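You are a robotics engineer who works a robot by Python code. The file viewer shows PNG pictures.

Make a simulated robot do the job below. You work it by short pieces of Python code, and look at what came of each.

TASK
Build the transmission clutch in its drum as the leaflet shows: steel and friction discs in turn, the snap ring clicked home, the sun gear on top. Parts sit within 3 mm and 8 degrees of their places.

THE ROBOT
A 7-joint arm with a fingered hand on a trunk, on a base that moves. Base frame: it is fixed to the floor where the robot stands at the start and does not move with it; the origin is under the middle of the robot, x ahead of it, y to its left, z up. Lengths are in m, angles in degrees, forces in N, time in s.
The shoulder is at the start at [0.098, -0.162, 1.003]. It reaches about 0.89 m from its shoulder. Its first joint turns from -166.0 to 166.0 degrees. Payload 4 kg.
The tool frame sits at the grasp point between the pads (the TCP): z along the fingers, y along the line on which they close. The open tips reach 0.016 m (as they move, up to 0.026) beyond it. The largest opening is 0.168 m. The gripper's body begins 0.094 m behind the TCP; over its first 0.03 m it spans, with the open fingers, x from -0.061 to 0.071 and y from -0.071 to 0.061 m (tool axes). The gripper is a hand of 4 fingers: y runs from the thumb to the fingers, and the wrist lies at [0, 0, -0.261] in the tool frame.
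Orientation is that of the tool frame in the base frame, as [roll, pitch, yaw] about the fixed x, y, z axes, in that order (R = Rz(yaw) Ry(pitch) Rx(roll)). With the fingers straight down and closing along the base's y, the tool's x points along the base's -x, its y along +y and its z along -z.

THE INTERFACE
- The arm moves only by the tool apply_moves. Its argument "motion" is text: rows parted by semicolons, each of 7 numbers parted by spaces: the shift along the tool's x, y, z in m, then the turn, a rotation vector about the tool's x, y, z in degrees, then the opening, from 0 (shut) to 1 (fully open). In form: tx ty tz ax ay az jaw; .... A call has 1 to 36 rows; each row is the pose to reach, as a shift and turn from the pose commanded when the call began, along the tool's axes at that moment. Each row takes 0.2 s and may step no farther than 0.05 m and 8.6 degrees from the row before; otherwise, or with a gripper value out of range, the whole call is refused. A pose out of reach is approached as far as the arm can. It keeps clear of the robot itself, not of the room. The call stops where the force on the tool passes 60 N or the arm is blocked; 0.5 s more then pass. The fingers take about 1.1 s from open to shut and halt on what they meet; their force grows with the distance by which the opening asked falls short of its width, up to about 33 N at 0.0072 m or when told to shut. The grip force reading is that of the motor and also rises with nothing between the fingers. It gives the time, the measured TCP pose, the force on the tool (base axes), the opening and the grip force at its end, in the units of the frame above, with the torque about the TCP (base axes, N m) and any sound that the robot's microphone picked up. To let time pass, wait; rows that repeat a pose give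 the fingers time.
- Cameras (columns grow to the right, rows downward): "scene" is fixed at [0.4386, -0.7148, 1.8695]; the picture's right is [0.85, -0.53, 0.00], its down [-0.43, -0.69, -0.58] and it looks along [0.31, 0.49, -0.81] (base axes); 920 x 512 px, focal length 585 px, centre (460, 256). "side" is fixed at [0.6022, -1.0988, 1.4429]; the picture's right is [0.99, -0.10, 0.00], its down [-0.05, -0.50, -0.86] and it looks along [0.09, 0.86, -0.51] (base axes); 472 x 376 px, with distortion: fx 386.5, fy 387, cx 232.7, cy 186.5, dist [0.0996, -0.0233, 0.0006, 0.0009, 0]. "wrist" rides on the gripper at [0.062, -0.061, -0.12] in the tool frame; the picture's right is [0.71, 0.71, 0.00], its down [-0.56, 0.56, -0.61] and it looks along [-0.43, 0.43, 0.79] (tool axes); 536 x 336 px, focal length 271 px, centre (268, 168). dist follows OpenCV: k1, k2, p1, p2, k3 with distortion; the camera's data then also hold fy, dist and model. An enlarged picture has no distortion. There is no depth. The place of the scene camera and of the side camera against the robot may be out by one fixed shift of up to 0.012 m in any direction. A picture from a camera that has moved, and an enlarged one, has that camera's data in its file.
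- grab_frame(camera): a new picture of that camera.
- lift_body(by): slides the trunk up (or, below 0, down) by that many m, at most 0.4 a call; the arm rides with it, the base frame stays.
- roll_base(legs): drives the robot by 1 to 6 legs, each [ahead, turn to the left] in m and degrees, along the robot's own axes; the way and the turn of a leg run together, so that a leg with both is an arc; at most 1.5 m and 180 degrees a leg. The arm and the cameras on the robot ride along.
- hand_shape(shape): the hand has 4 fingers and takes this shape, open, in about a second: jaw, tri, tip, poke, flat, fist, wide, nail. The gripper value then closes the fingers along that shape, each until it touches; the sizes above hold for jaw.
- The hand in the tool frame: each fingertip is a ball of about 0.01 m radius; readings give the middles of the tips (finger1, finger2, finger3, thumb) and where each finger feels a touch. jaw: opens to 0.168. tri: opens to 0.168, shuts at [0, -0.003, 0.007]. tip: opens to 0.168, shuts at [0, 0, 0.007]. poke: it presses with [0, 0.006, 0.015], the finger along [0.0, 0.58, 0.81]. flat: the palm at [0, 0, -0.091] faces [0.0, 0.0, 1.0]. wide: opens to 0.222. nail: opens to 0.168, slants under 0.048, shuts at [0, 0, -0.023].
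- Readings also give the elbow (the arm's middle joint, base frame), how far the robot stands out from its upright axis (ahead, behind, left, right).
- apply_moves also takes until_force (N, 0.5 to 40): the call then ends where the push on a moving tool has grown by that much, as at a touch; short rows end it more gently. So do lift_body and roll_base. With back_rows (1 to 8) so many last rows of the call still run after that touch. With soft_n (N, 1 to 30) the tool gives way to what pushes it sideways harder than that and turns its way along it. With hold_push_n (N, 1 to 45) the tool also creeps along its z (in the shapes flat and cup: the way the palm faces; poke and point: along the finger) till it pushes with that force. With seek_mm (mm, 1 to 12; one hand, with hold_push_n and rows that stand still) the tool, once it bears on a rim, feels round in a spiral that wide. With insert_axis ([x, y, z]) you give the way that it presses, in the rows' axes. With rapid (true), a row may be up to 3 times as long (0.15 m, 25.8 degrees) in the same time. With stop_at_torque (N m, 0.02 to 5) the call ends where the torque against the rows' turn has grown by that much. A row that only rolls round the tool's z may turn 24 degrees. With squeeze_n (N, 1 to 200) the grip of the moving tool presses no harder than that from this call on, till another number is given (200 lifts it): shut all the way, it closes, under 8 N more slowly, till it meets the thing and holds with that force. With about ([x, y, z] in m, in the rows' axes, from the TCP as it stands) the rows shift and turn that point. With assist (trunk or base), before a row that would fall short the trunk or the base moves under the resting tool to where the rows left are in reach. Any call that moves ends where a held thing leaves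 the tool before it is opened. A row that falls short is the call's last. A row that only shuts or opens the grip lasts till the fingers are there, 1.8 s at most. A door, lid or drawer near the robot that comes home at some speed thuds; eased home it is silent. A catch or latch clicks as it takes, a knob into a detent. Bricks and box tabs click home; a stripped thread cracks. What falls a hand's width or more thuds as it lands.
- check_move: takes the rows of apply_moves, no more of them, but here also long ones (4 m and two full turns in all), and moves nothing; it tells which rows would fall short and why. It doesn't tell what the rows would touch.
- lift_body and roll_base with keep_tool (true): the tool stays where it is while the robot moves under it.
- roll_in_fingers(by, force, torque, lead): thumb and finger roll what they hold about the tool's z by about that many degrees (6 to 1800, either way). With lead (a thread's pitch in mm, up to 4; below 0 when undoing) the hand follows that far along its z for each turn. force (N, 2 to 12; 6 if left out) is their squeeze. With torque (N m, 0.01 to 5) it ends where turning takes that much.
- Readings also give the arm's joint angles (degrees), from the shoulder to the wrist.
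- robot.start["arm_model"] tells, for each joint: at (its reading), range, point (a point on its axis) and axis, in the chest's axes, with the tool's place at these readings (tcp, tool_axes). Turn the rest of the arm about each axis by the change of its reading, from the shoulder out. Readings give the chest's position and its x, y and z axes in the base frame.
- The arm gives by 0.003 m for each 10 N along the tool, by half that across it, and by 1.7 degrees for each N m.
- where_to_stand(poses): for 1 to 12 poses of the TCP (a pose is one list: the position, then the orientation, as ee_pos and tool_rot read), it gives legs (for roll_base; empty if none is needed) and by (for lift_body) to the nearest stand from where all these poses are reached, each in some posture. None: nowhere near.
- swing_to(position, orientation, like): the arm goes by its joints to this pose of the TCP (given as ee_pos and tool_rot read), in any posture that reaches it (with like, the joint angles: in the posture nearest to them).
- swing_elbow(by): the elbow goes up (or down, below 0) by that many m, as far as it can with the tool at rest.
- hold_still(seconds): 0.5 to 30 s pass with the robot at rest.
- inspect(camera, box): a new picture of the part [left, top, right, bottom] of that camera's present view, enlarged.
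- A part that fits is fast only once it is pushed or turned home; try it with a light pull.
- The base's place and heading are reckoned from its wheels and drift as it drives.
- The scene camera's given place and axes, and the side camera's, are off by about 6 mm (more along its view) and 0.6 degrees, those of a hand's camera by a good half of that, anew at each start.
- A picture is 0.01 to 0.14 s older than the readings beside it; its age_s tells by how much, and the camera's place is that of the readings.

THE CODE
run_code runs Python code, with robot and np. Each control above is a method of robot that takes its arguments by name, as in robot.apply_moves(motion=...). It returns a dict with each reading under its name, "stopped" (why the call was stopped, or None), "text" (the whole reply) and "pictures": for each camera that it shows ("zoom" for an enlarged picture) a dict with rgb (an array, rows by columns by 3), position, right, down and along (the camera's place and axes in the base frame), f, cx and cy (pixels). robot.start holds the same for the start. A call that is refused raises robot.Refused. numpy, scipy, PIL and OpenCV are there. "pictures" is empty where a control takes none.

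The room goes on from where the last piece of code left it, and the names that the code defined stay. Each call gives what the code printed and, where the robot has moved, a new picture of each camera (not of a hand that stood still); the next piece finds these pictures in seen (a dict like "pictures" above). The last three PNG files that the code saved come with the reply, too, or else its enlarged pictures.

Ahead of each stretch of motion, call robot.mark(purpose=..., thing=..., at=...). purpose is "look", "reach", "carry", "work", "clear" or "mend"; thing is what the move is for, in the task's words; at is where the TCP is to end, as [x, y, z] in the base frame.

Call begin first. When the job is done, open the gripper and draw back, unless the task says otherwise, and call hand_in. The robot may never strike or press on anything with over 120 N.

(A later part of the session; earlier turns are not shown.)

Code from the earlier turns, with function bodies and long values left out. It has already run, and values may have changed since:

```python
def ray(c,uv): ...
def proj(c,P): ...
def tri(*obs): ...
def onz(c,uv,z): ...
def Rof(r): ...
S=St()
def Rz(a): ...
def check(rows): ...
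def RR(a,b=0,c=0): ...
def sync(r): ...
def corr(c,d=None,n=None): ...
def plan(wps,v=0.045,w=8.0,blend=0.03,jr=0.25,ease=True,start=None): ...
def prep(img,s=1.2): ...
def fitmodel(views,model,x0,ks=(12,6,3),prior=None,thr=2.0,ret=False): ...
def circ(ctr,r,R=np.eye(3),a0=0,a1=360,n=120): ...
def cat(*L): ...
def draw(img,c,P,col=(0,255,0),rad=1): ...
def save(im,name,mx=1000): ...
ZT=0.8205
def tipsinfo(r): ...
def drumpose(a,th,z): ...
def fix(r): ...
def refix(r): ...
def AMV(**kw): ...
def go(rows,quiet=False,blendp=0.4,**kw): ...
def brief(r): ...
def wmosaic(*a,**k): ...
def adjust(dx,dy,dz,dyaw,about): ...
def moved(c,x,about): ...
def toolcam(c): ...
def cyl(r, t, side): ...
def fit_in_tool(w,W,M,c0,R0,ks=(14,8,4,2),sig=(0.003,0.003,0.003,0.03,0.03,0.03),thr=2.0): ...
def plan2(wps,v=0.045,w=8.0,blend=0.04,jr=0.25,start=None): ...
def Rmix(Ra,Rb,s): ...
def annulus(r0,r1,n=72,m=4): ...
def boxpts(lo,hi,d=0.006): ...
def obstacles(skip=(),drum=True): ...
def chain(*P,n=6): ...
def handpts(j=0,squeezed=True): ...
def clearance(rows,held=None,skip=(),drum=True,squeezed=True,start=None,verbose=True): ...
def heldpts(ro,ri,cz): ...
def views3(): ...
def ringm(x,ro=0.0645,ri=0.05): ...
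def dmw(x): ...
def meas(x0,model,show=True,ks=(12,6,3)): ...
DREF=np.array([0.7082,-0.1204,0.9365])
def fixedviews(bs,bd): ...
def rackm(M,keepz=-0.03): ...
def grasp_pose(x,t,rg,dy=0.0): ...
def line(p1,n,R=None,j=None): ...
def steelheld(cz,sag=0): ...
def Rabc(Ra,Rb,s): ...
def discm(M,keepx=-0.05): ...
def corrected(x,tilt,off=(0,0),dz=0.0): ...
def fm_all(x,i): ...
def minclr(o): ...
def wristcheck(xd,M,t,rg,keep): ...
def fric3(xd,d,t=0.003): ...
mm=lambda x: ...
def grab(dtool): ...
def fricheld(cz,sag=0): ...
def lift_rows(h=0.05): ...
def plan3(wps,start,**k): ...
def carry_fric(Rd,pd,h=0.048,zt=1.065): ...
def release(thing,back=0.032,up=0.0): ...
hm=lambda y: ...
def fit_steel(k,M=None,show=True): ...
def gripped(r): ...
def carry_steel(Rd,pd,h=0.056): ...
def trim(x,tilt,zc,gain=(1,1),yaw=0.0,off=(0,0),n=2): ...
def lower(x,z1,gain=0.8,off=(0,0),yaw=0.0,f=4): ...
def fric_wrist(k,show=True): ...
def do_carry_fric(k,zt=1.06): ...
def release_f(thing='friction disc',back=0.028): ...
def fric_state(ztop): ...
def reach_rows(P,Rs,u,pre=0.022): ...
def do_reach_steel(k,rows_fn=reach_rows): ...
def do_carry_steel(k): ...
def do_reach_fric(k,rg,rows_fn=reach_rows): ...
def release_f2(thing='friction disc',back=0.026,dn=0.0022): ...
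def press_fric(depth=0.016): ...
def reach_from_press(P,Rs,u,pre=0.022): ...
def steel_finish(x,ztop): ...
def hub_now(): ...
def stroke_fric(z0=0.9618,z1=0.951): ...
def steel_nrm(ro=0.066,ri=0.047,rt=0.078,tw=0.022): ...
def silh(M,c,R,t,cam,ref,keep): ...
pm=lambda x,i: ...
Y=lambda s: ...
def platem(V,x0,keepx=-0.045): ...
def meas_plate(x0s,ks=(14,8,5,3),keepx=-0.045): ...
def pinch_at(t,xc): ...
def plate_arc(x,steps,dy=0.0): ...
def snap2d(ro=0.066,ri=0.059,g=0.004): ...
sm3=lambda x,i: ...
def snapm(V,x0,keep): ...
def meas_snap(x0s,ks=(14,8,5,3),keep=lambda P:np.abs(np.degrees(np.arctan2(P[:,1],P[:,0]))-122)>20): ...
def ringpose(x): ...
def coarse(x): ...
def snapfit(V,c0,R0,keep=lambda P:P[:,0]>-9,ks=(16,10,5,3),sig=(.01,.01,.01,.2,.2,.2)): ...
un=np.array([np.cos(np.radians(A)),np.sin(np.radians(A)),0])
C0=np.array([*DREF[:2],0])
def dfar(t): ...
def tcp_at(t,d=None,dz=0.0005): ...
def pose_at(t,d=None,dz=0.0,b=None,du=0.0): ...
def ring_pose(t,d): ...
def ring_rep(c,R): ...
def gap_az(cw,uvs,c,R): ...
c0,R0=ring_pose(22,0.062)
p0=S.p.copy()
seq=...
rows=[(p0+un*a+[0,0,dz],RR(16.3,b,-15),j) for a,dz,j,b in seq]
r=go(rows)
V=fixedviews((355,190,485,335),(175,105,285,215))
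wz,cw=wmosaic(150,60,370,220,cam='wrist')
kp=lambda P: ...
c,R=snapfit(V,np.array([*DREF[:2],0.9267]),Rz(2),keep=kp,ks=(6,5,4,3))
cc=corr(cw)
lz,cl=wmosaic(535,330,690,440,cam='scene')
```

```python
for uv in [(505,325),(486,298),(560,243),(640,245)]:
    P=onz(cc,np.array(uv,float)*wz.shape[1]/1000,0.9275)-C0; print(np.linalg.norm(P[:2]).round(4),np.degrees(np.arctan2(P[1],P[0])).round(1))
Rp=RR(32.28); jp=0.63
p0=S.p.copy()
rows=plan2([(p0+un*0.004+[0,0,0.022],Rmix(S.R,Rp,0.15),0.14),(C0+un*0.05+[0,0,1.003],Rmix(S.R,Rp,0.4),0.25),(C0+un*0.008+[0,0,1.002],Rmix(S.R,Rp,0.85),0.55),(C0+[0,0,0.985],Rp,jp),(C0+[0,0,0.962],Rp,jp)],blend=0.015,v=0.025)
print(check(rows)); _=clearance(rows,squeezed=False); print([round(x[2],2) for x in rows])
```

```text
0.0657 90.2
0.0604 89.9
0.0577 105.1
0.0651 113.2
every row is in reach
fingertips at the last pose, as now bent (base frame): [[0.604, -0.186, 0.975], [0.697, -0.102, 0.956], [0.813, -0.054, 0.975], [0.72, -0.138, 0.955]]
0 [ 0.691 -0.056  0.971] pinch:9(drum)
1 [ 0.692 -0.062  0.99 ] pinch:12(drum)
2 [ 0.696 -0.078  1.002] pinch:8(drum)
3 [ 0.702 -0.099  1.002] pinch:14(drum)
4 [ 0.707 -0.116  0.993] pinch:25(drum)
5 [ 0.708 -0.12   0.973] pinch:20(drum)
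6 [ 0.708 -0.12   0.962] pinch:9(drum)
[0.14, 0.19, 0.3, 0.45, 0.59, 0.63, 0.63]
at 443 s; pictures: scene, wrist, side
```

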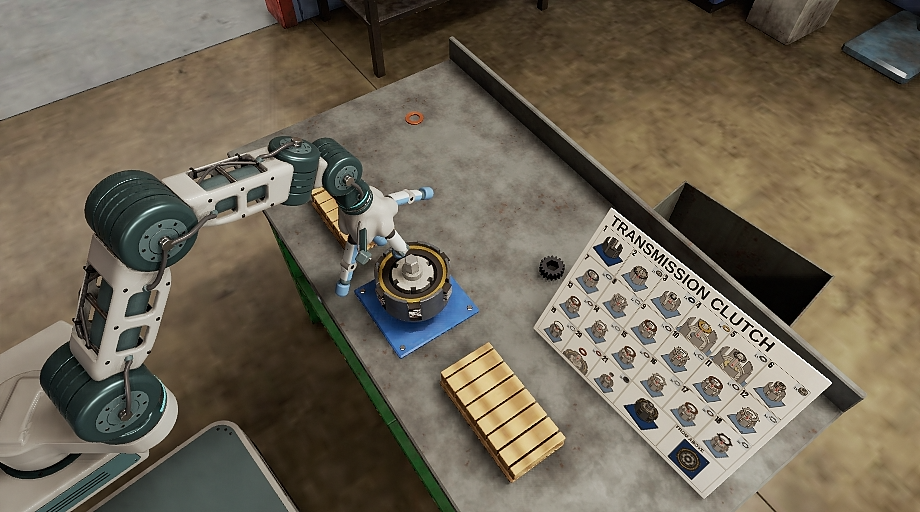

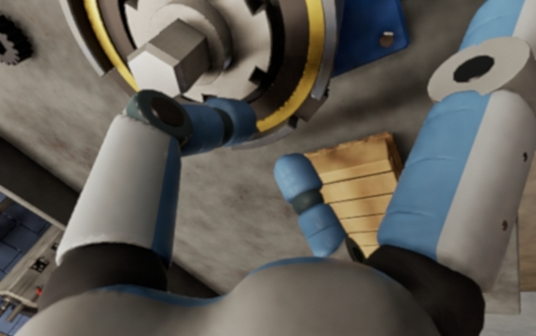

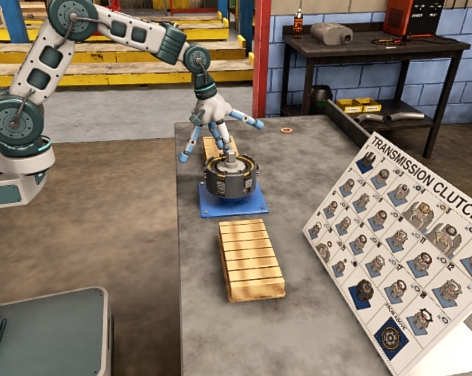

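```python
robot.mark(purpose='reach',thing='snap ring',at=[*DREF[:2],0.944])
r=go(rows); tipsinfo(r)
V=fixedviews((355,190,485,335),(175,105,285,215))
T=np.array(r['fingertips'])@Rof(r).T+np.array(r['ee_pos'])
for k,(im,cam) in enumerate(V): save(draw(im,cam,np.vstack([T[[1,3]]]+[t+0.01*np.array([[np.cos(a),np.sin(a),0] for a in np.linspace(0,6.28,16)]) for t in T[[1,3]]])),f'v{k}.png')
for t in T[[1,3]]: print(np.linalg.norm((t-C0)[:2]).round(4),np.degrees(np.arctan2(*(t-C0)[[1,0]])).round(1),t[2].round(4))
```

```text
t 444.7 p [0.7079, -0.1219, 0.9631] abc [32.2  0.1  0.1] F [0.1, -0.2, 0.4] T [0.01, 0.04, 0.03] w 0.1057 g 0.1 q [34.4, -29.0, 44.9, 61.3, 0.4, 73.9, -118.7]
  tips [[0.1244, 0.0003, -0.0128], [0.0005, 0.0629, 0.0072], [-0.1239, 0.0001, -0.0133], [-0.0003, -0.0617, 0.0072]] touch None
0.0618 123.7 0.956
0.0628 -58.5 0.9558
at 445 s; pictures: scene, wrist, side, v0.png, v1.png
```

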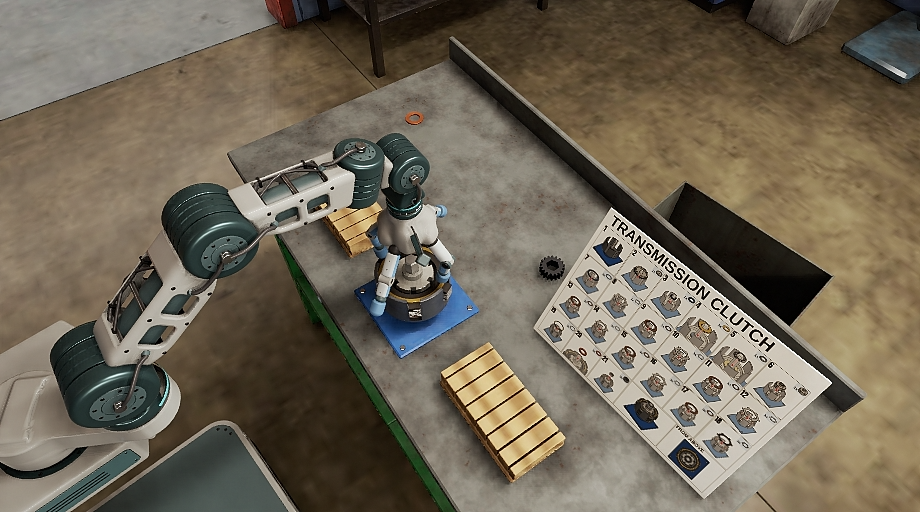

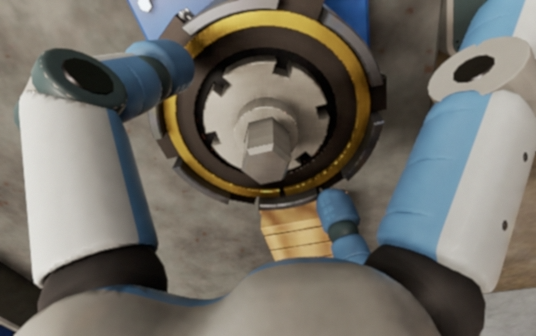

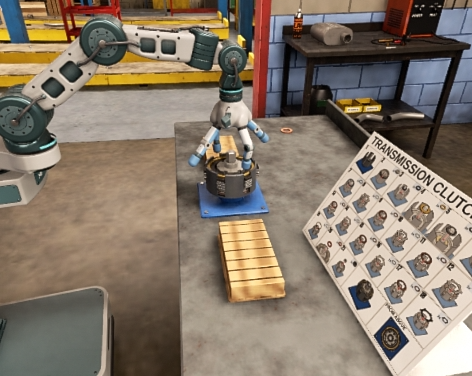

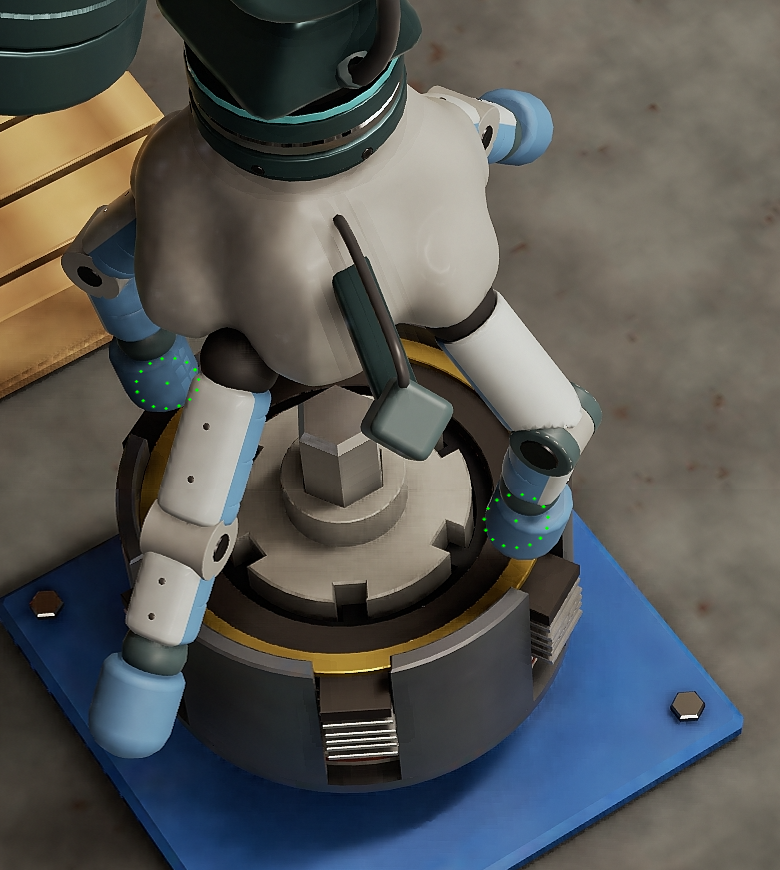

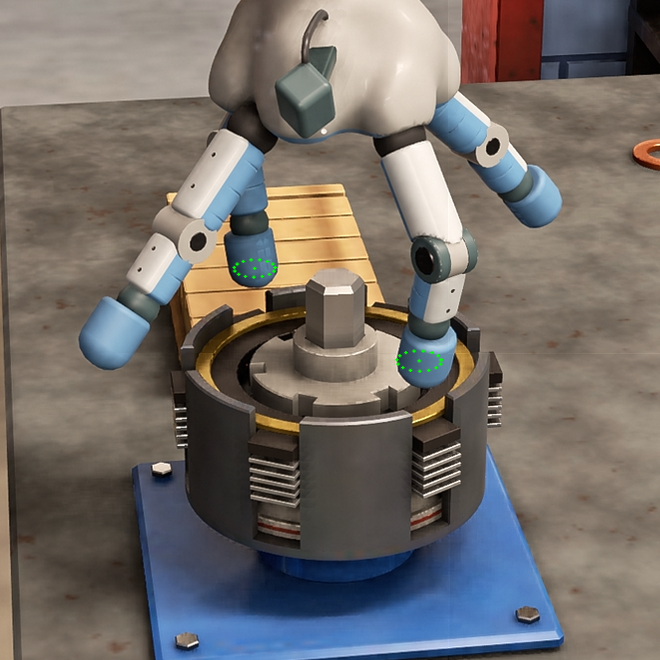

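```python
robot.mark(purpose='work',thing='snap ring',at=[*DREF[:2],0.943])
xy=S.p[:2]+(C0[:2]+[0.0003,0.0003]-np.array(r['ee_pos'][:2]))*0.8
zs=[0.957,0.952,0.948,0.946,0.944,0.942,0.940,0.938,0.936,0.934,0.932,0.930]
r=go([(np.array([*xy,z]),Rp,jp) for z in zs],until_force=25); tipsinfo(r); print(r['stopped']); print(r['text'])
V=fixedviews((355,190,485,335),(175,105,285,215))
for k,(im,cam) in enumerate(V): save(im,f'v{k}.png')
```

```text
t 447.9 p [0.7097, -0.1183, 0.944] abc [32.  -0.5 -0.2] F [-0.2, 1.1, 3.9] T [0.1, 0.09, 0.04] w 0.1077 g 0.0 q [34.5, -29.6, 46.0, 63.2, 1.2, 70.5, -118.7]
  extra {'heard': 'snap', 'stopped in row 12': "the force on the tool changed by as much as was asked; the commanded pose now lies on the row's line, as far along as the tool got"}
  tips [[0.1244, 0.0003, -0.0128], [0.0, 0.0631, 0.007], [-0.1239, 0.0001, -0.0133], [-0.0003, -0.063, 0.0067]] touch [None, [-0.0015, 0.0628, 0.0142], None, [-0.0002, -0.0631, 0.0158]]
stopped in row 12: the force on the tool changed by as much as was asked; the commanded pose now lies on the row's line, as far along as the tool got
clock: 447.9
ee_pos: [0.7097, -0.1183, 0.944]
tool_rot: [-179.5, 0.2, -148.0]
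wrist_force: [-0.2, 1.1, 3.9]
ft_torque: [0.1, 0.09, 0.04]
gripper_width: 0.1077
grip_force: 0.0
shape: tip
fingertips: [[0.1244, 0.0003, -0.0128], [0.0, 0.0631, 0.007], [-0.1239, 0.0001, -0.0133], [-0.0003, -0.063, 0.0067]]
touch: [-, [-0.0015, 0.0628, 0.0142], -, [-0.0002, -0.0631, 0.0158]]
joint angles: [34.5, -29.6, 46.0, 63.2, 1.2, 70.5, -118.7]
elbow: [0.4245, -0.1375, 1.2658]
joints allow a turn about the tool's z of: [300.0, -50.0]
trunk travel left (down, up): [-0.593, -0.003]
robot x, y, heading: [0.0024, -0.096, 9.4]
stands out: [0.823, 0.261, 0.267, 0.267]
chest position: [0.0051, -0.0919, 1.1085]
chest axes: [[0.987, 0.1605, 0.0001], [-0.1605, 0.987, -0.0001], [-0.0001, 0.0001, 1.0]]
heard: snap
stopped in row 12: the force on the tool changed by as much as was asked; the commanded pose now lies on the row's line, as far along as the tool got
at 448 s; pictures: scene, wrist, side, v0.png, v1.png
```

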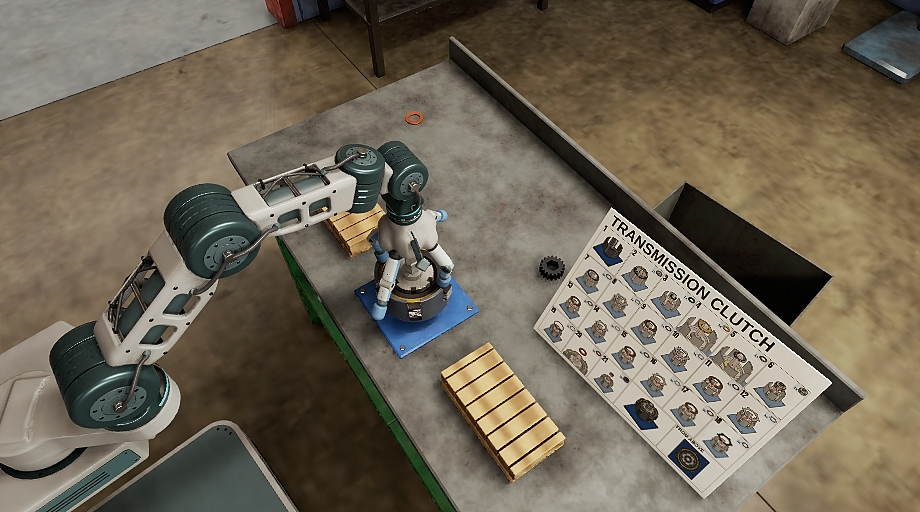

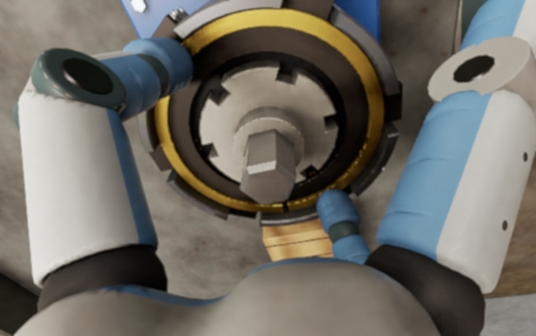

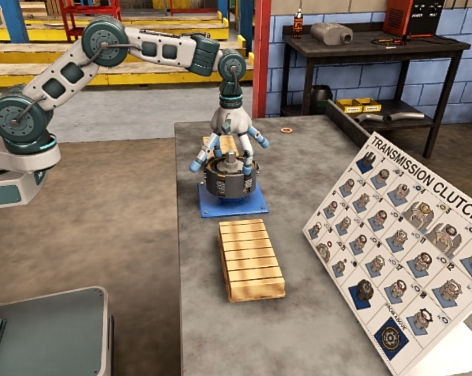

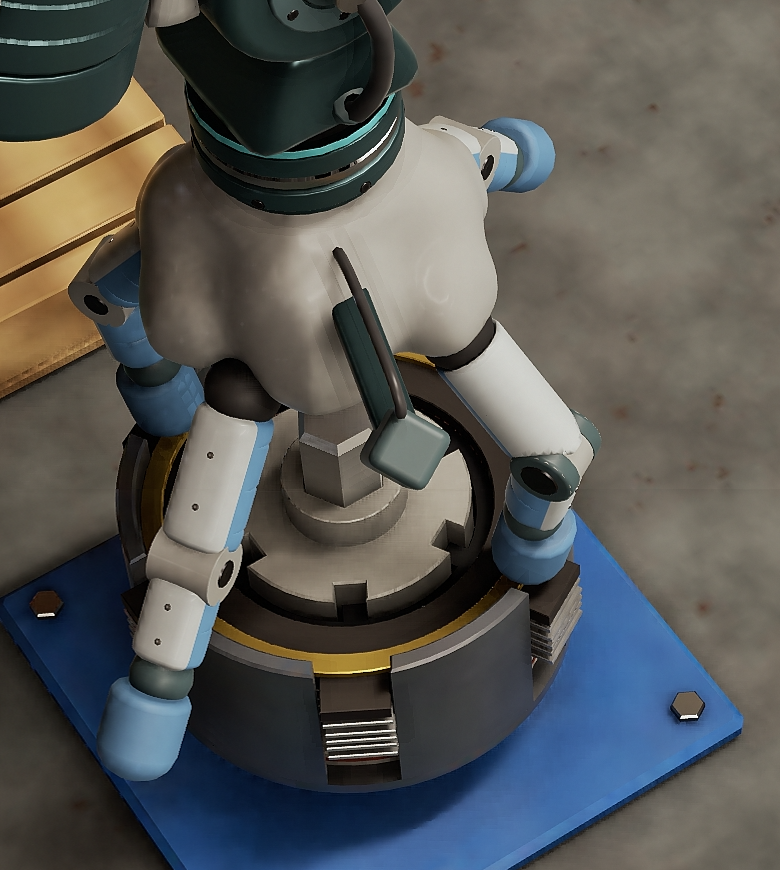

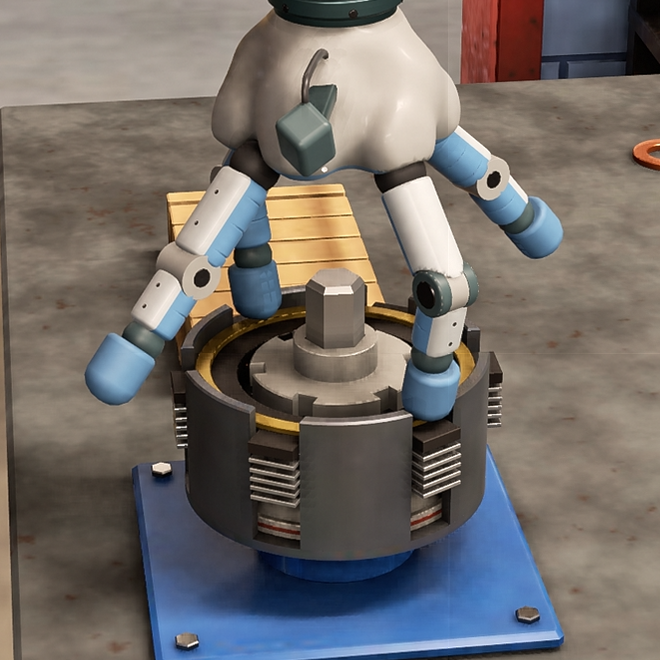

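```python
sync(S.r)
p0=S.p.copy()
rows=plan2([(np.array([p0[0],p0[1],0.965]),Rp,jp),(np.array([p0[0]+0.002,p0[1]+0.004,1.015]),RR(28),jp),(np.array([0.725,-0.03,1.025]),RR(12),0.8),(np.array([0.735,0.05,1.025]),RR(0),0.95)],blend=0.025,v=0.04)
print(check(rows)); _=clearance(rows,squeezed=False)
robot.mark(purpose='clear',thing='snap ring',at=[0.735,0.05,1.025])
ck=check(rows)
if ck.startswith('every'):
    r=go(rows)
    V=fixedviews((355,200,475,335),(185,115,275,215))
    kp=lambda P:(np.abs(np.degrees(np.arctan2(P[:,1],P[:,0]))+95)>40)
    c,R=snapfit(V,np.array([*DREF[:2],0.9272]),Rz(2),keep=kp,ks=(6,5,4,3)); print(c,c-DREF,R[:,2])
```

```text
every row is in reach
fingertips at the last pose, as now bent (base frame): [[0.61, 0.049, 1.039], [0.734, 0.113, 1.018], [0.858, 0.05, 1.037], [0.734, -0.013, 1.018]]
0 [ 0.71  -0.118  0.963] pinch:0(drum)
1 [ 0.711 -0.114  1.002] pinch:29(drum)
2 [ 0.717 -0.083  1.019] pinch:37(drum)
3 [ 0.723 -0.046  1.023] pinch:37(drum)
4 [ 0.728 -0.007  1.025] pinch:39(drum)
5 [0.733 0.031 1.025] 
6 [0.735 0.05  1.025] 
t 450.2 p [0.7342, 0.0511, 1.0265] abc [0.4 0.  0.4] F [-0.2, 0.2, -1.0] T [0.01, -0.01, 0.0] w 0.1621 g 0.1 q [-0.9, -1.6, 55.9, 28.9, 2.4, 95.5, -80.9]
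fit [ 0.7082 -0.1207  0.9286  0.022  -0.0085  0.0115] n 358 inl 241 med 0.97
fit [ 0.7083 -0.1206  0.9285  0.0245 -0.0104  0.0116] n 325 inl 255 med 0.62
[ 0.7083 -0.1206  0.9285] [ 0.0001 -0.0002 -0.008 ] [-0.0102 -0.0246  0.9996]
at 450 s; pictures: scene, wrist, side, v0.png, v1.png
```

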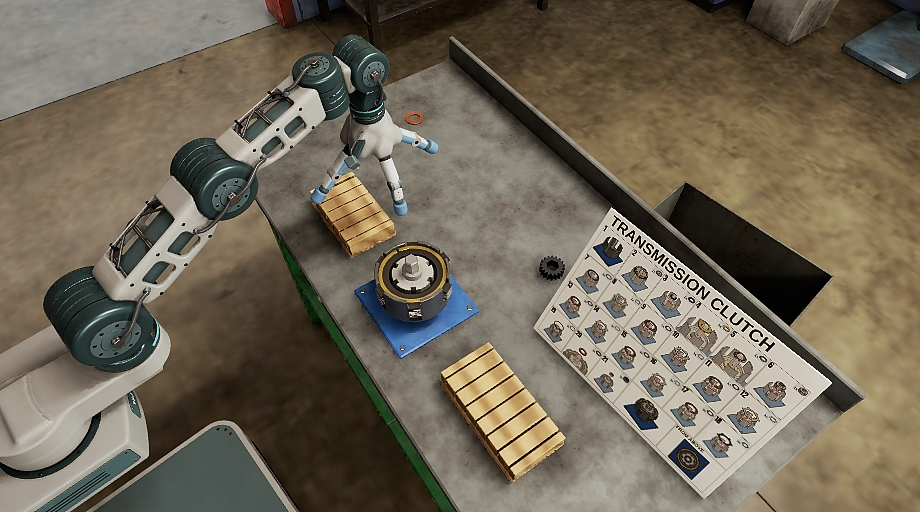

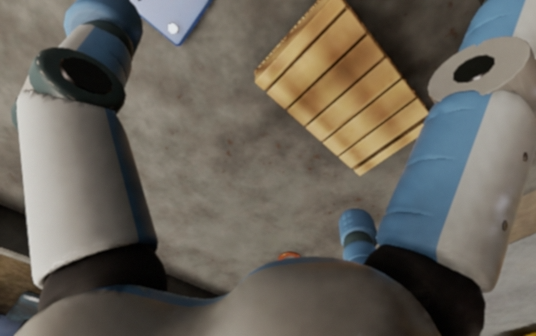

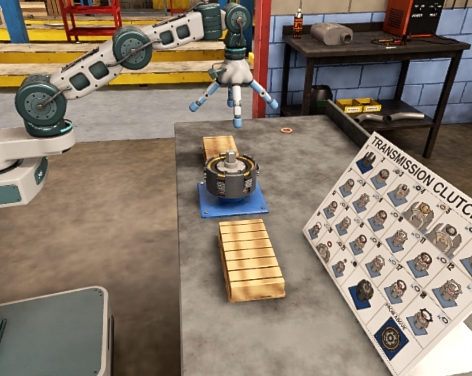

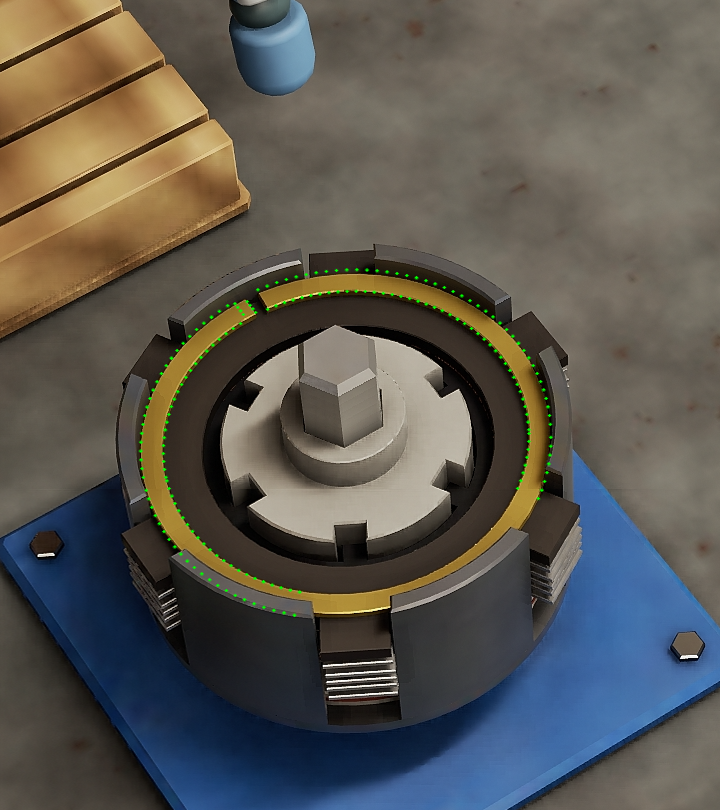

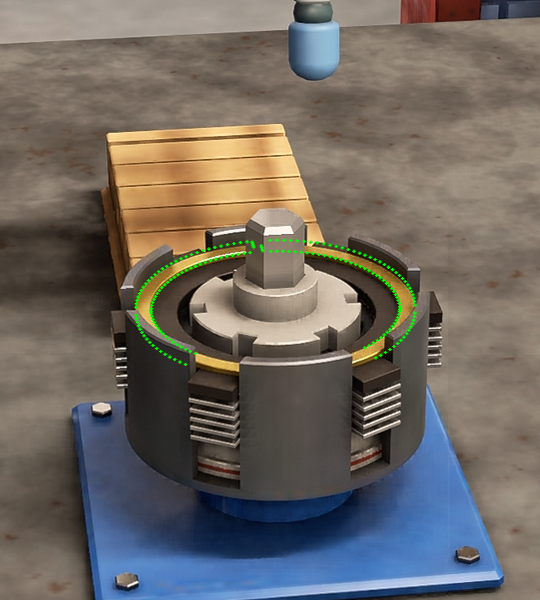

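```python
im,cam=V[0]
for uv in [(253,299),(258,294),(262,311),(256,313)]:
    P=onz(cam,np.array(uv,float),0.9272)-C0; print(np.linalg.norm(P[:2]).round(4),np.degrees(np.arctan2(P[1],P[0])).round(1))
th=np.radians(np.arange(0,360,3)); 
for k,(im,cam) in enumerate(V):
    P=np.vstack([np.c_[DREF[0]+rr*np.cos(th),DREF[1]+rr*np.sin(th),0*th+0.9272] for rr in (0.059,0.066)])
    save(draw(im,cam,P),f'v{k}.png')
```

```text
0.0653 88.6
0.0663 86.6
0.0594 88.4
0.0597 90.4
at 450 s; pictures: v0.png, v1.png
```

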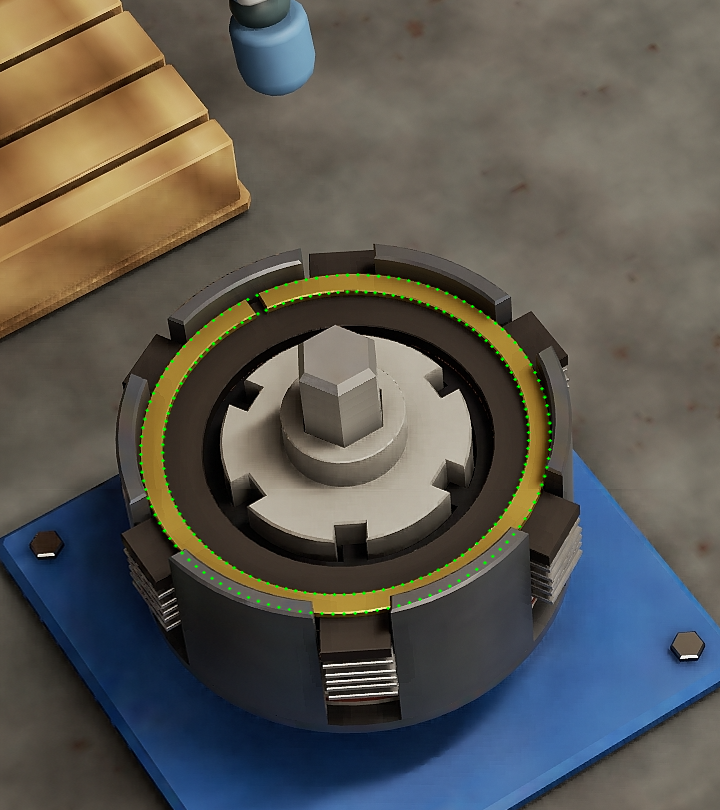

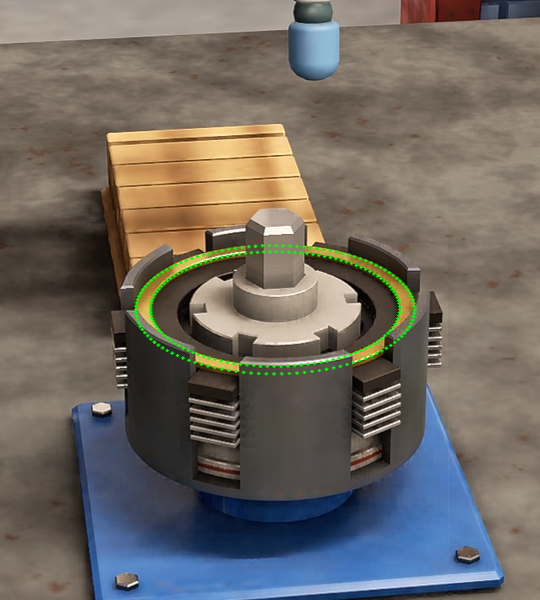

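```python
VW=fixedviews((390,98,440,138),(268,116,308,144))
def wm(x,i): return cat(circ([x[0],x[1],x[2]],x[3],n=60),circ([x[0],x[1],x[2]],x[4],n=40))
x=fitmodel([(prep(VW[0][0]),VW[0][1])],lambda x,i:wm(np.r_[x[:2],0.8245,x[2:]],i),[0.988,0.376,0.024,0.014],ks=(12,6,3))
XW=np.r_[x[:2],0.8245,x[2:]]
a=[draw(im,cam,wm(XW,0)[0]) for im,cam in VW]
import cv2
save(np.hstack([cv2.resize(np.array(b),(600,450)) for b in a]),'v0.png')
VG=fixedviews((526,245,576,290),(285,175,335,215))
save(np.hstack([cv2.resize(np.array(b),(700,600),interpolation=cv2.INTER_CUBIC) for b,_ in VG]),'v1.png')
print([b.shape for b,_ in VG]); print([proj(c,np.array([[0.996,-0.21,0.84]])) for _,c in VG])
```

```text
fit [0.9855 0.3738 0.0239 0.0141] n 100 inl 100 med 0.1
[(270, 300, 3), (240, 300, 3)]
[array([[165.1894, 124.233 ]]), array([[302.7447, 169.7089]])]
at 450 s; pictures: v0.png, v1.png
```

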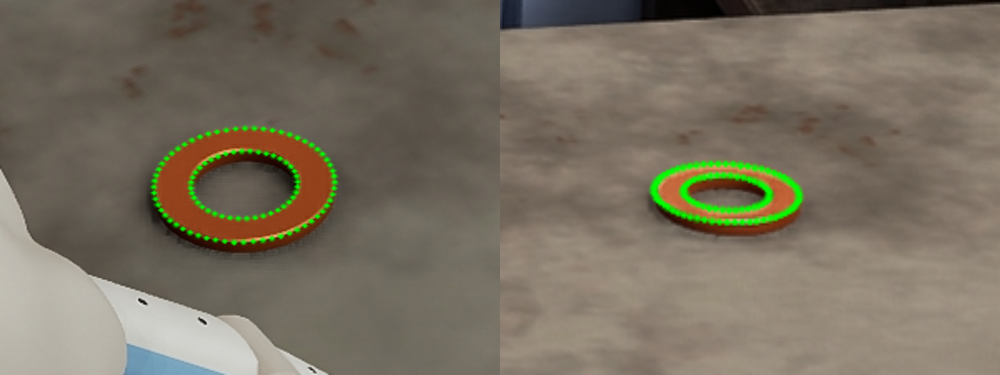

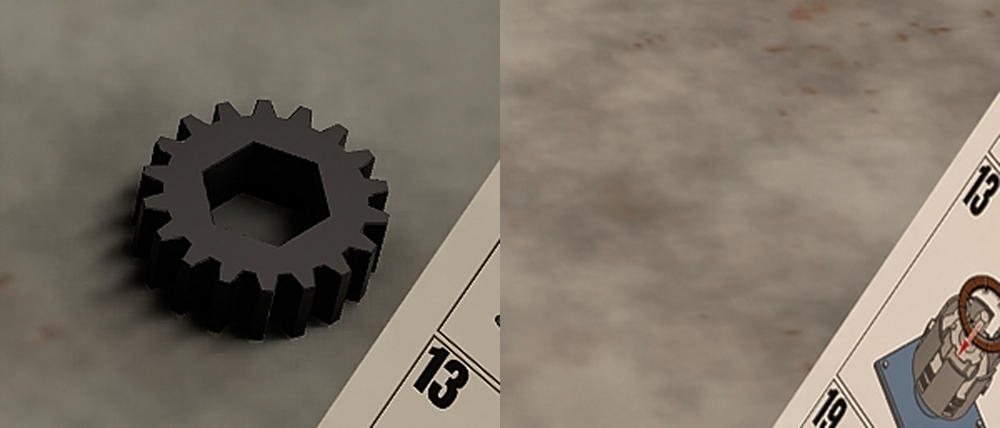

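```python
VB=fixedviews((520,195,630,345),(290,120,390,245))
save(VB[0][0],'v0.png'); save(VB[1][0],'v1.png'); print([b.shape for b,_ in VB])
im,cam=VG[0]
g=np.clip((im.astype(float)/255)**0.6*255,0,255).astype(np.uint8)
save(cv2.resize(g,None,fx=3,fy=3,interpolation=cv2.INTER_CUBIC),'w.png')
```

```text
[(900, 660, 3), (750, 600, 3)]
at 450 s; pictures: v0.png, v1.png, w.png
```

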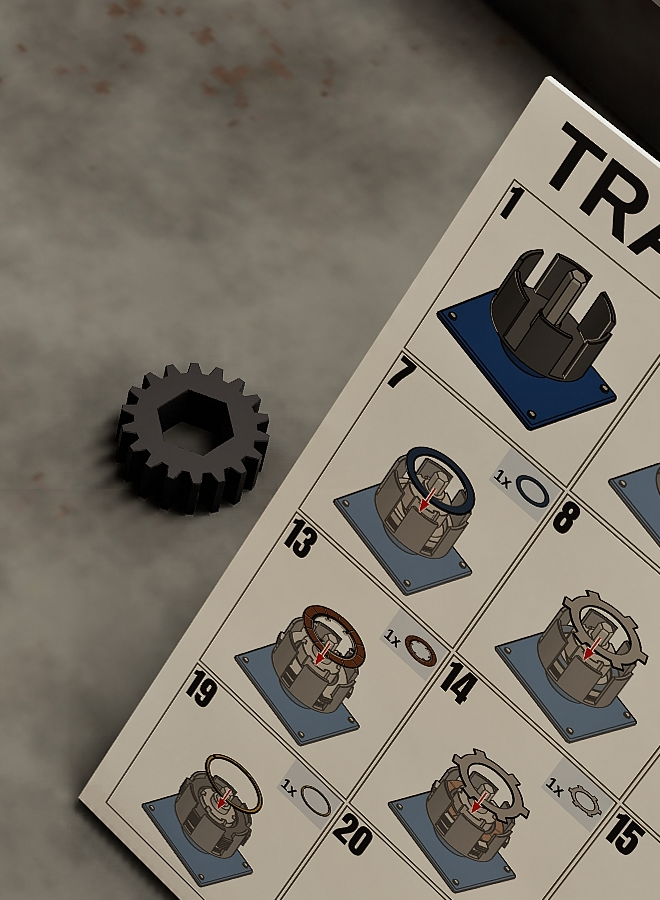

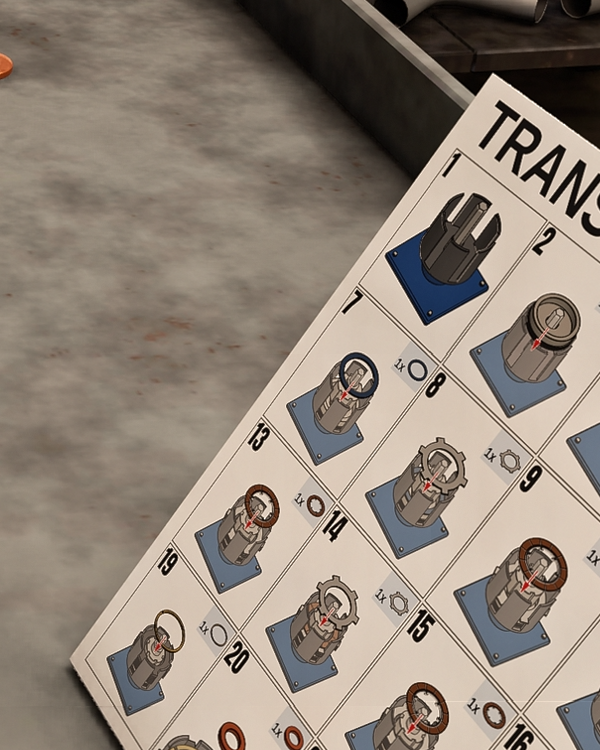

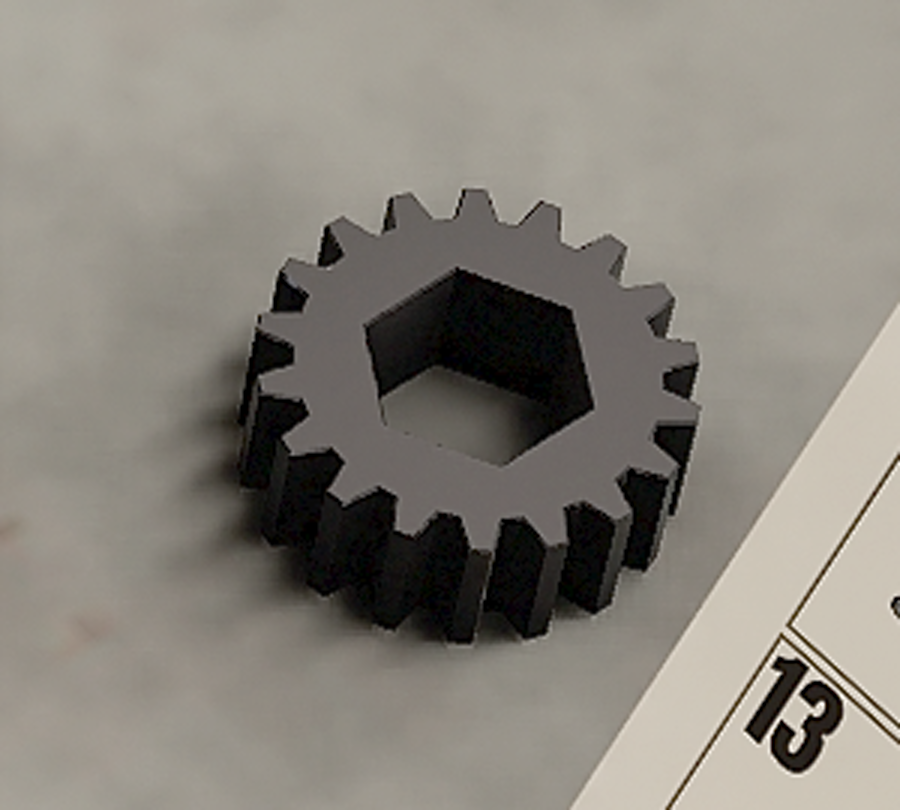

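```python
B0,e0=tri((VB[0][1],np.array([78,797.])),(VB[1][1],np.array([70,657.]))); B1,e1=tri((VB[0][1],np.array([547,79.])),(VB[1][1],np.array([492,74.])))
print(B0,e0,B1,e1)
im,cam=VG[0]
hv=np.array([(458,267),(571,309),(594,409),(502,466),(385,424),(363,326)],float); hv=(hv+0.5)/3-0.5
# height from a vertical edge
bot=onz(cam,(np.array([460,643.])+0.5)/3-0.5,ZT); d=ray(cam,(np.array([481,549.])+0.5)/3-0.5)
s=((bot-cam['pos'])[:2]@d[:2])/(d[:2]@d[:2]); top=cam['pos']+s*d; print('tooth',bot,top,top[2]-ZT)
bot=onz(cam,(np.array([441,364.])+0.5)/3-0.5,ZT); d=ray(cam,hv[0]); s=((bot-cam['pos'])[:2]@d[:2])/(d[:2]@d[:2]); top=cam['pos']+s*d; print('hex',bot,top,top[2]-ZT)
HG=0.022
P=np.array([onz(cam,u,ZT+HG) for u in hv]); cg=P.mean(0); print(cg,[(np.linalg.norm(p-cg).round(4),np.degrees(np.arctan2(*(p-cg)[[1,0]])).round(1)) for p in P])
tv=np.array([(475,188),(551,203),(618,240),(670,290),(697,351),(698,414),(673,468),(622,515),(556,545),(481,549),(406,531),(336,497),(288,447),(260,385),(259,322),(284,264),(334,219),(399,194)],float); tv=(tv+0.5)/3-0.5
P=np.array([onz(cam,u,ZT+HG) for u in tv]); print(P.mean(0),[(np.linalg.norm(p-cg).round(4),np.degrees(np.arctan2(*(p-cg)[[1,0]])).round(1)) for p in P])
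```

```text
[ 0.8758 -0.3021  0.8255] [0.0003 0.0003] [ 1.0255 -0.2849  1.0841] [0.0003 0.0003]
tooth [ 0.9789 -0.2292  0.8205] [ 0.9789 -0.2292  0.8405] 0.019991624235142558
hex [ 1.0016 -0.1958  0.8205] [ 1.0013 -0.1955  0.8406] 0.020082142028648997
[ 0.9935 -0.2093  0.8425] [(np.float64(0.0145), np.float64(62.3)), (np.float64(0.0144), np.float64(3.1)), (np.float64(0.0144), np.float64(-57.4)), (np.float64(0.0143), np.float64(-116.6)), (np.float64(0.0144), np.float64(-177.3)), (np.float64(0.0144), np.float64(123.8))]
[ 0.9934 -0.2092  0.8425] [(np.float64(0.0261), np.float64(53.5)), (np.float64(0.0262), np.float64(33.3)), (np.float64(0.0259), np.float64(12.9)), (np.float64(0.0262), np.float64(-7.3)), (np.float64(0.0261), np.float64(-27.4)), (np.float64(0.0261), np.float64(-47.5)), (np.float64(0.026), np.float64(-66.4)), (np.float64(0.0259), np.float64(-87.3)), (np.float64(0.0263), np.float64(-107.5)), (np.float64(0.0261), np.float64(-127.0)), (np.float64(0.0258), np.float64(-146.7)), (np.float64(0.0262), np.float64(-167.0)), (np.float64(0.0262), np.float64(173.9)), (np.float64(0.0262), np.float64(153.5)), (np.float64(0.0263), np.float64(133.5)), (np.float64(0.0264), np.float64(113.4)), (np.float64(0.0264), np.float64(93.2)), (np.float64(0.0262), np.float64(73.8))]
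at 450 s; pictures: none, as the robot has not moved
```

```python
GEAR=np.array([0.9946,-0.2083,0.8405]); GY=3.0
robot.mark(purpose='reach',thing='red washer',at=[XW[0],XW[1],0.835])
r=fix(robot.hand_shape(shape='jaw')); brief(r)
r=fix(robot.roll_base(legs=[[0.148,47],[0.173,-55],[0.026,0]],keep_tool=True)); sync(r); S.j=1.0; brief(r); print(r['robot x, y, heading'],r['stopped'],r['chest position'])
```

```text
t 451.1 p [0.7343, 0.0508, 1.0264] abc [0.4 0.1 0.4] F [0.3, -0.5, -0.5] T [0.0, -0.01, 0.01] w 0.168 g 0.0 q [-0.9, -1.6, 56.0, 28.9, 2.5, 95.5, -81.1]
t 467.5 p [0.7332, 0.05, 1.0256] abc [0.2 0.5 0.5] F [-0.7, 0.2, -0.6] T [-0.01, 0.01, 0.02] w 0.1681 g 0.0 q [-104.7, 120.5, 49.0, 41.4, 68.8, 90.3, -173.3]
[0.2932, 0.069, 1.6] None [0.2925, 0.0682, 1.108]
at 468 s; pictures: scene, wrist, side
```

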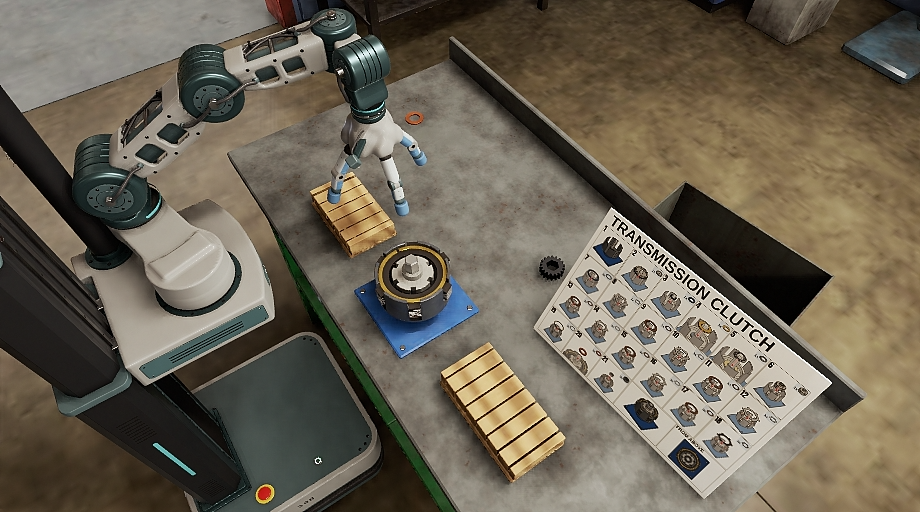

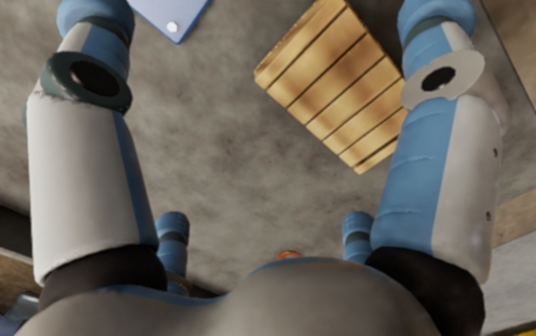

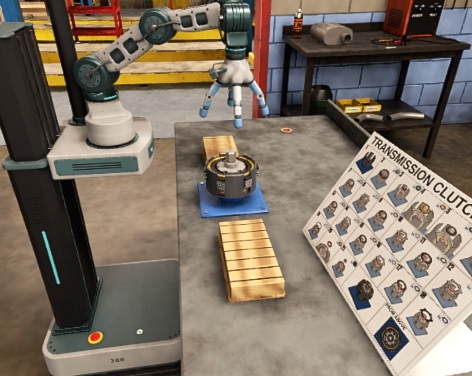

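```python
PW=np.array([XW[0],XW[1],0])
u=PW[:2]-S.p[:2]; u/=np.linalg.norm(u)
rowsW=plan([[*(S.p[:2]+u*0.2),1.0,0,0,0,0.6],[PW[0]-u[0]*0.012,PW[1]-u[1]*0.012,0.925,0,0,0,0.4],[PW[0],PW[1],0.875,0,0,0,0.38]],blend=0.04)
print(len(rowsW)); print(check(rowsW)); print(check(rowsW+[(PW+[0,0,0.833],RR(0),0.38)]))
seqc=[(PW+[0,0,0.833],RR(0),0.38),(PW+[0,0,0.9],RR(0),0.38),(np.array([0.85,0.1,1.025]),RR(0),0.38),(np.array([0.71,-0.12,1.01]),RR(0),0.38),(np.array([0.71,-0.12,0.955]),RR(0),0.38),(np.array([0.71,-0.12,1.01]),RR(0),0.38),(np.array([0.97,-0.19,0.95]),RR(-45),0.38),(np.array([0.995,-0.208,0.835]),RR(-45),0.38),(np.array([0.97,-0.19,0.95]),RR(-45),0.38),(np.array([0.71,-0.12,1.02]),RR(-45),0.38)]
print(check(rowsW+seqc))
print(robot.start['arm_model'])
```

```text
13
every row is in reach
fingertips at the last pose, as now bent (base frame): [[0.891, 0.374, 0.872], [0.985, 0.467, 0.871], [1.078, 0.374, 0.871], [0.985, 0.28, 0.871]]
every row is in reach
fingertips at the last pose, as now bent (base frame): [[0.891, 0.374, 0.83], [0.985, 0.467, 0.829], [1.078, 0.374, 0.829], [0.985, 0.28, 0.829]]
every row is in reach
fingertips at the last pose, as now bent (base frame): [[0.643, -0.054, 1.017], [0.776, -0.054, 1.016], [0.776, -0.186, 1.016], [0.643, -0.187, 1.016]]
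{'at': [76.9, -37.69, -10.92, 100.93, -58.7, 89.99, -70.51], 'range': [[-164.0, 164.0], [-135.0, 135.0], [-84.0, 118.0], [2.0, 147.0], [-84.0, 84.0], [-115.0, 115.0], [-172.0, 172.0]], 'point': [[0.06, 0.0001, -0.1597], [0.0977, -0.1616, -0.0797], [0.0977, -0.1616, 0.0001], [0.0865, -0.1525, 0.2644], [0.2504, -0.2862, 0.3003], [0.321, -0.2612, 0.3003], [0.321, -0.2612, 0.2303]], 'axis': [[0.0, -0.0001, -1.0], [0.0, -0.0001, -1.0], [0.6322, 0.7748, -0.0001], [0.6322, 0.7748, -0.0001], [-0.0001, 0.0, -1.0], [-0.3336, 0.9427, 0.0], [0.0, 0.0001, -1.0]], 'slides': [False, False, False, False, False, False, False], 'tcp': [0.321, -0.2612, 0.0395], 'tool_axes': [[-1.0, 0.0, 0.0], [0.0, 1.0, 0.0001], [0.0, 0.0001, -1.0]]}
at 468 s; pictures: scene, wrist, side
```

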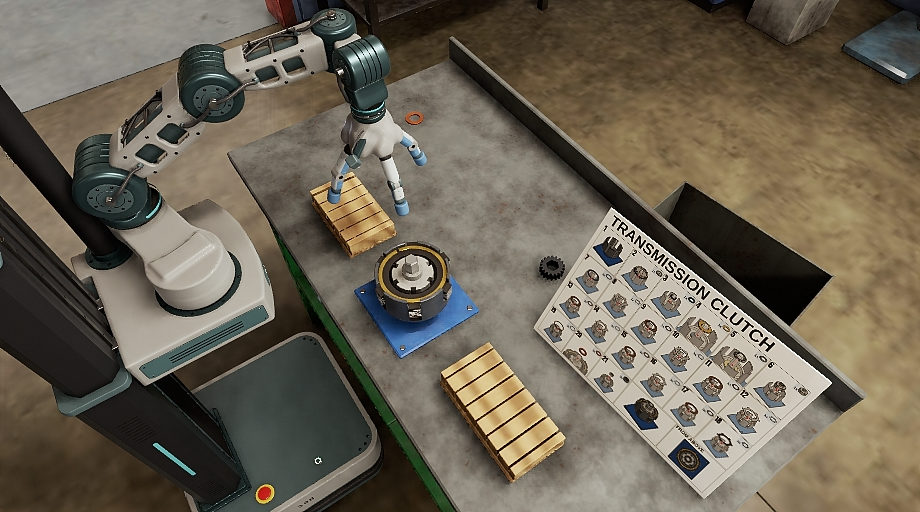

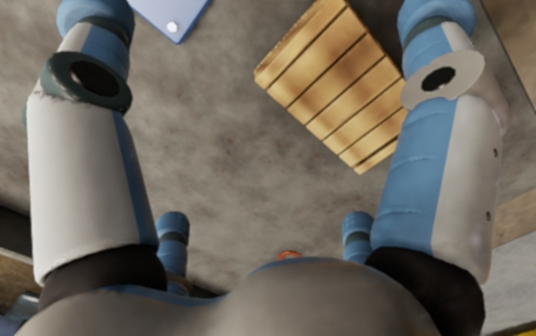

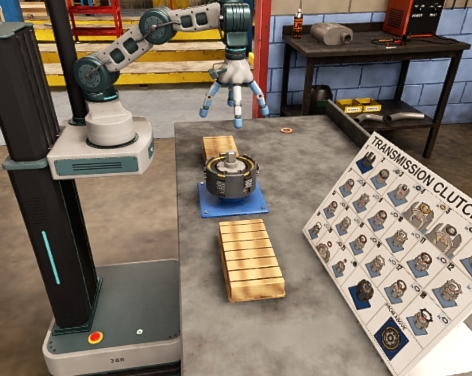

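```python
r=go(rowsW); tipsinfo(r)
wz,cw=wmosaic(170,70,370,250,cam='wrist'); cc=corr(cw)
x=fitmodel([(prep(wz),cc)],lambda x,i:wm(np.r_[x[:2],0.8245,x[2:]],i),[XW[0],XW[1],0.024,0.014],ks=(30,14,6,3))
XW2=np.r_[x[:2],0.8245,x[2:]]; save(draw(wz,cc,wm(XW2,0)[0]),'w.png'); print(XW2-XW)
```

```text
t 470.8 p [0.9858, 0.3729, 0.878] abc [ 0.2 -0.1  0. ] F [0.6, 0.0, -0.5] T [-0.01, -0.01, -0.02] w 0.0625 g 0.1 q [-38.7, 15.2, 83.4, 6.5, 29.2, 90.1, -94.4]
  tips [[0.0405, 0.0008, 0.007], [0.0005, 0.0405, 0.0073], [-0.0403, 0.0002, 0.0064], [-0.0002, -0.0415, 0.0072]] touch None
fit [0.9861 0.3719 0.0239 0.0142] n 100 inl 91 med 0.37
[ 0.0006 -0.0018  0.      0.      0.    ]
at 471 s; pictures: scene, wrist, side, w.png
```

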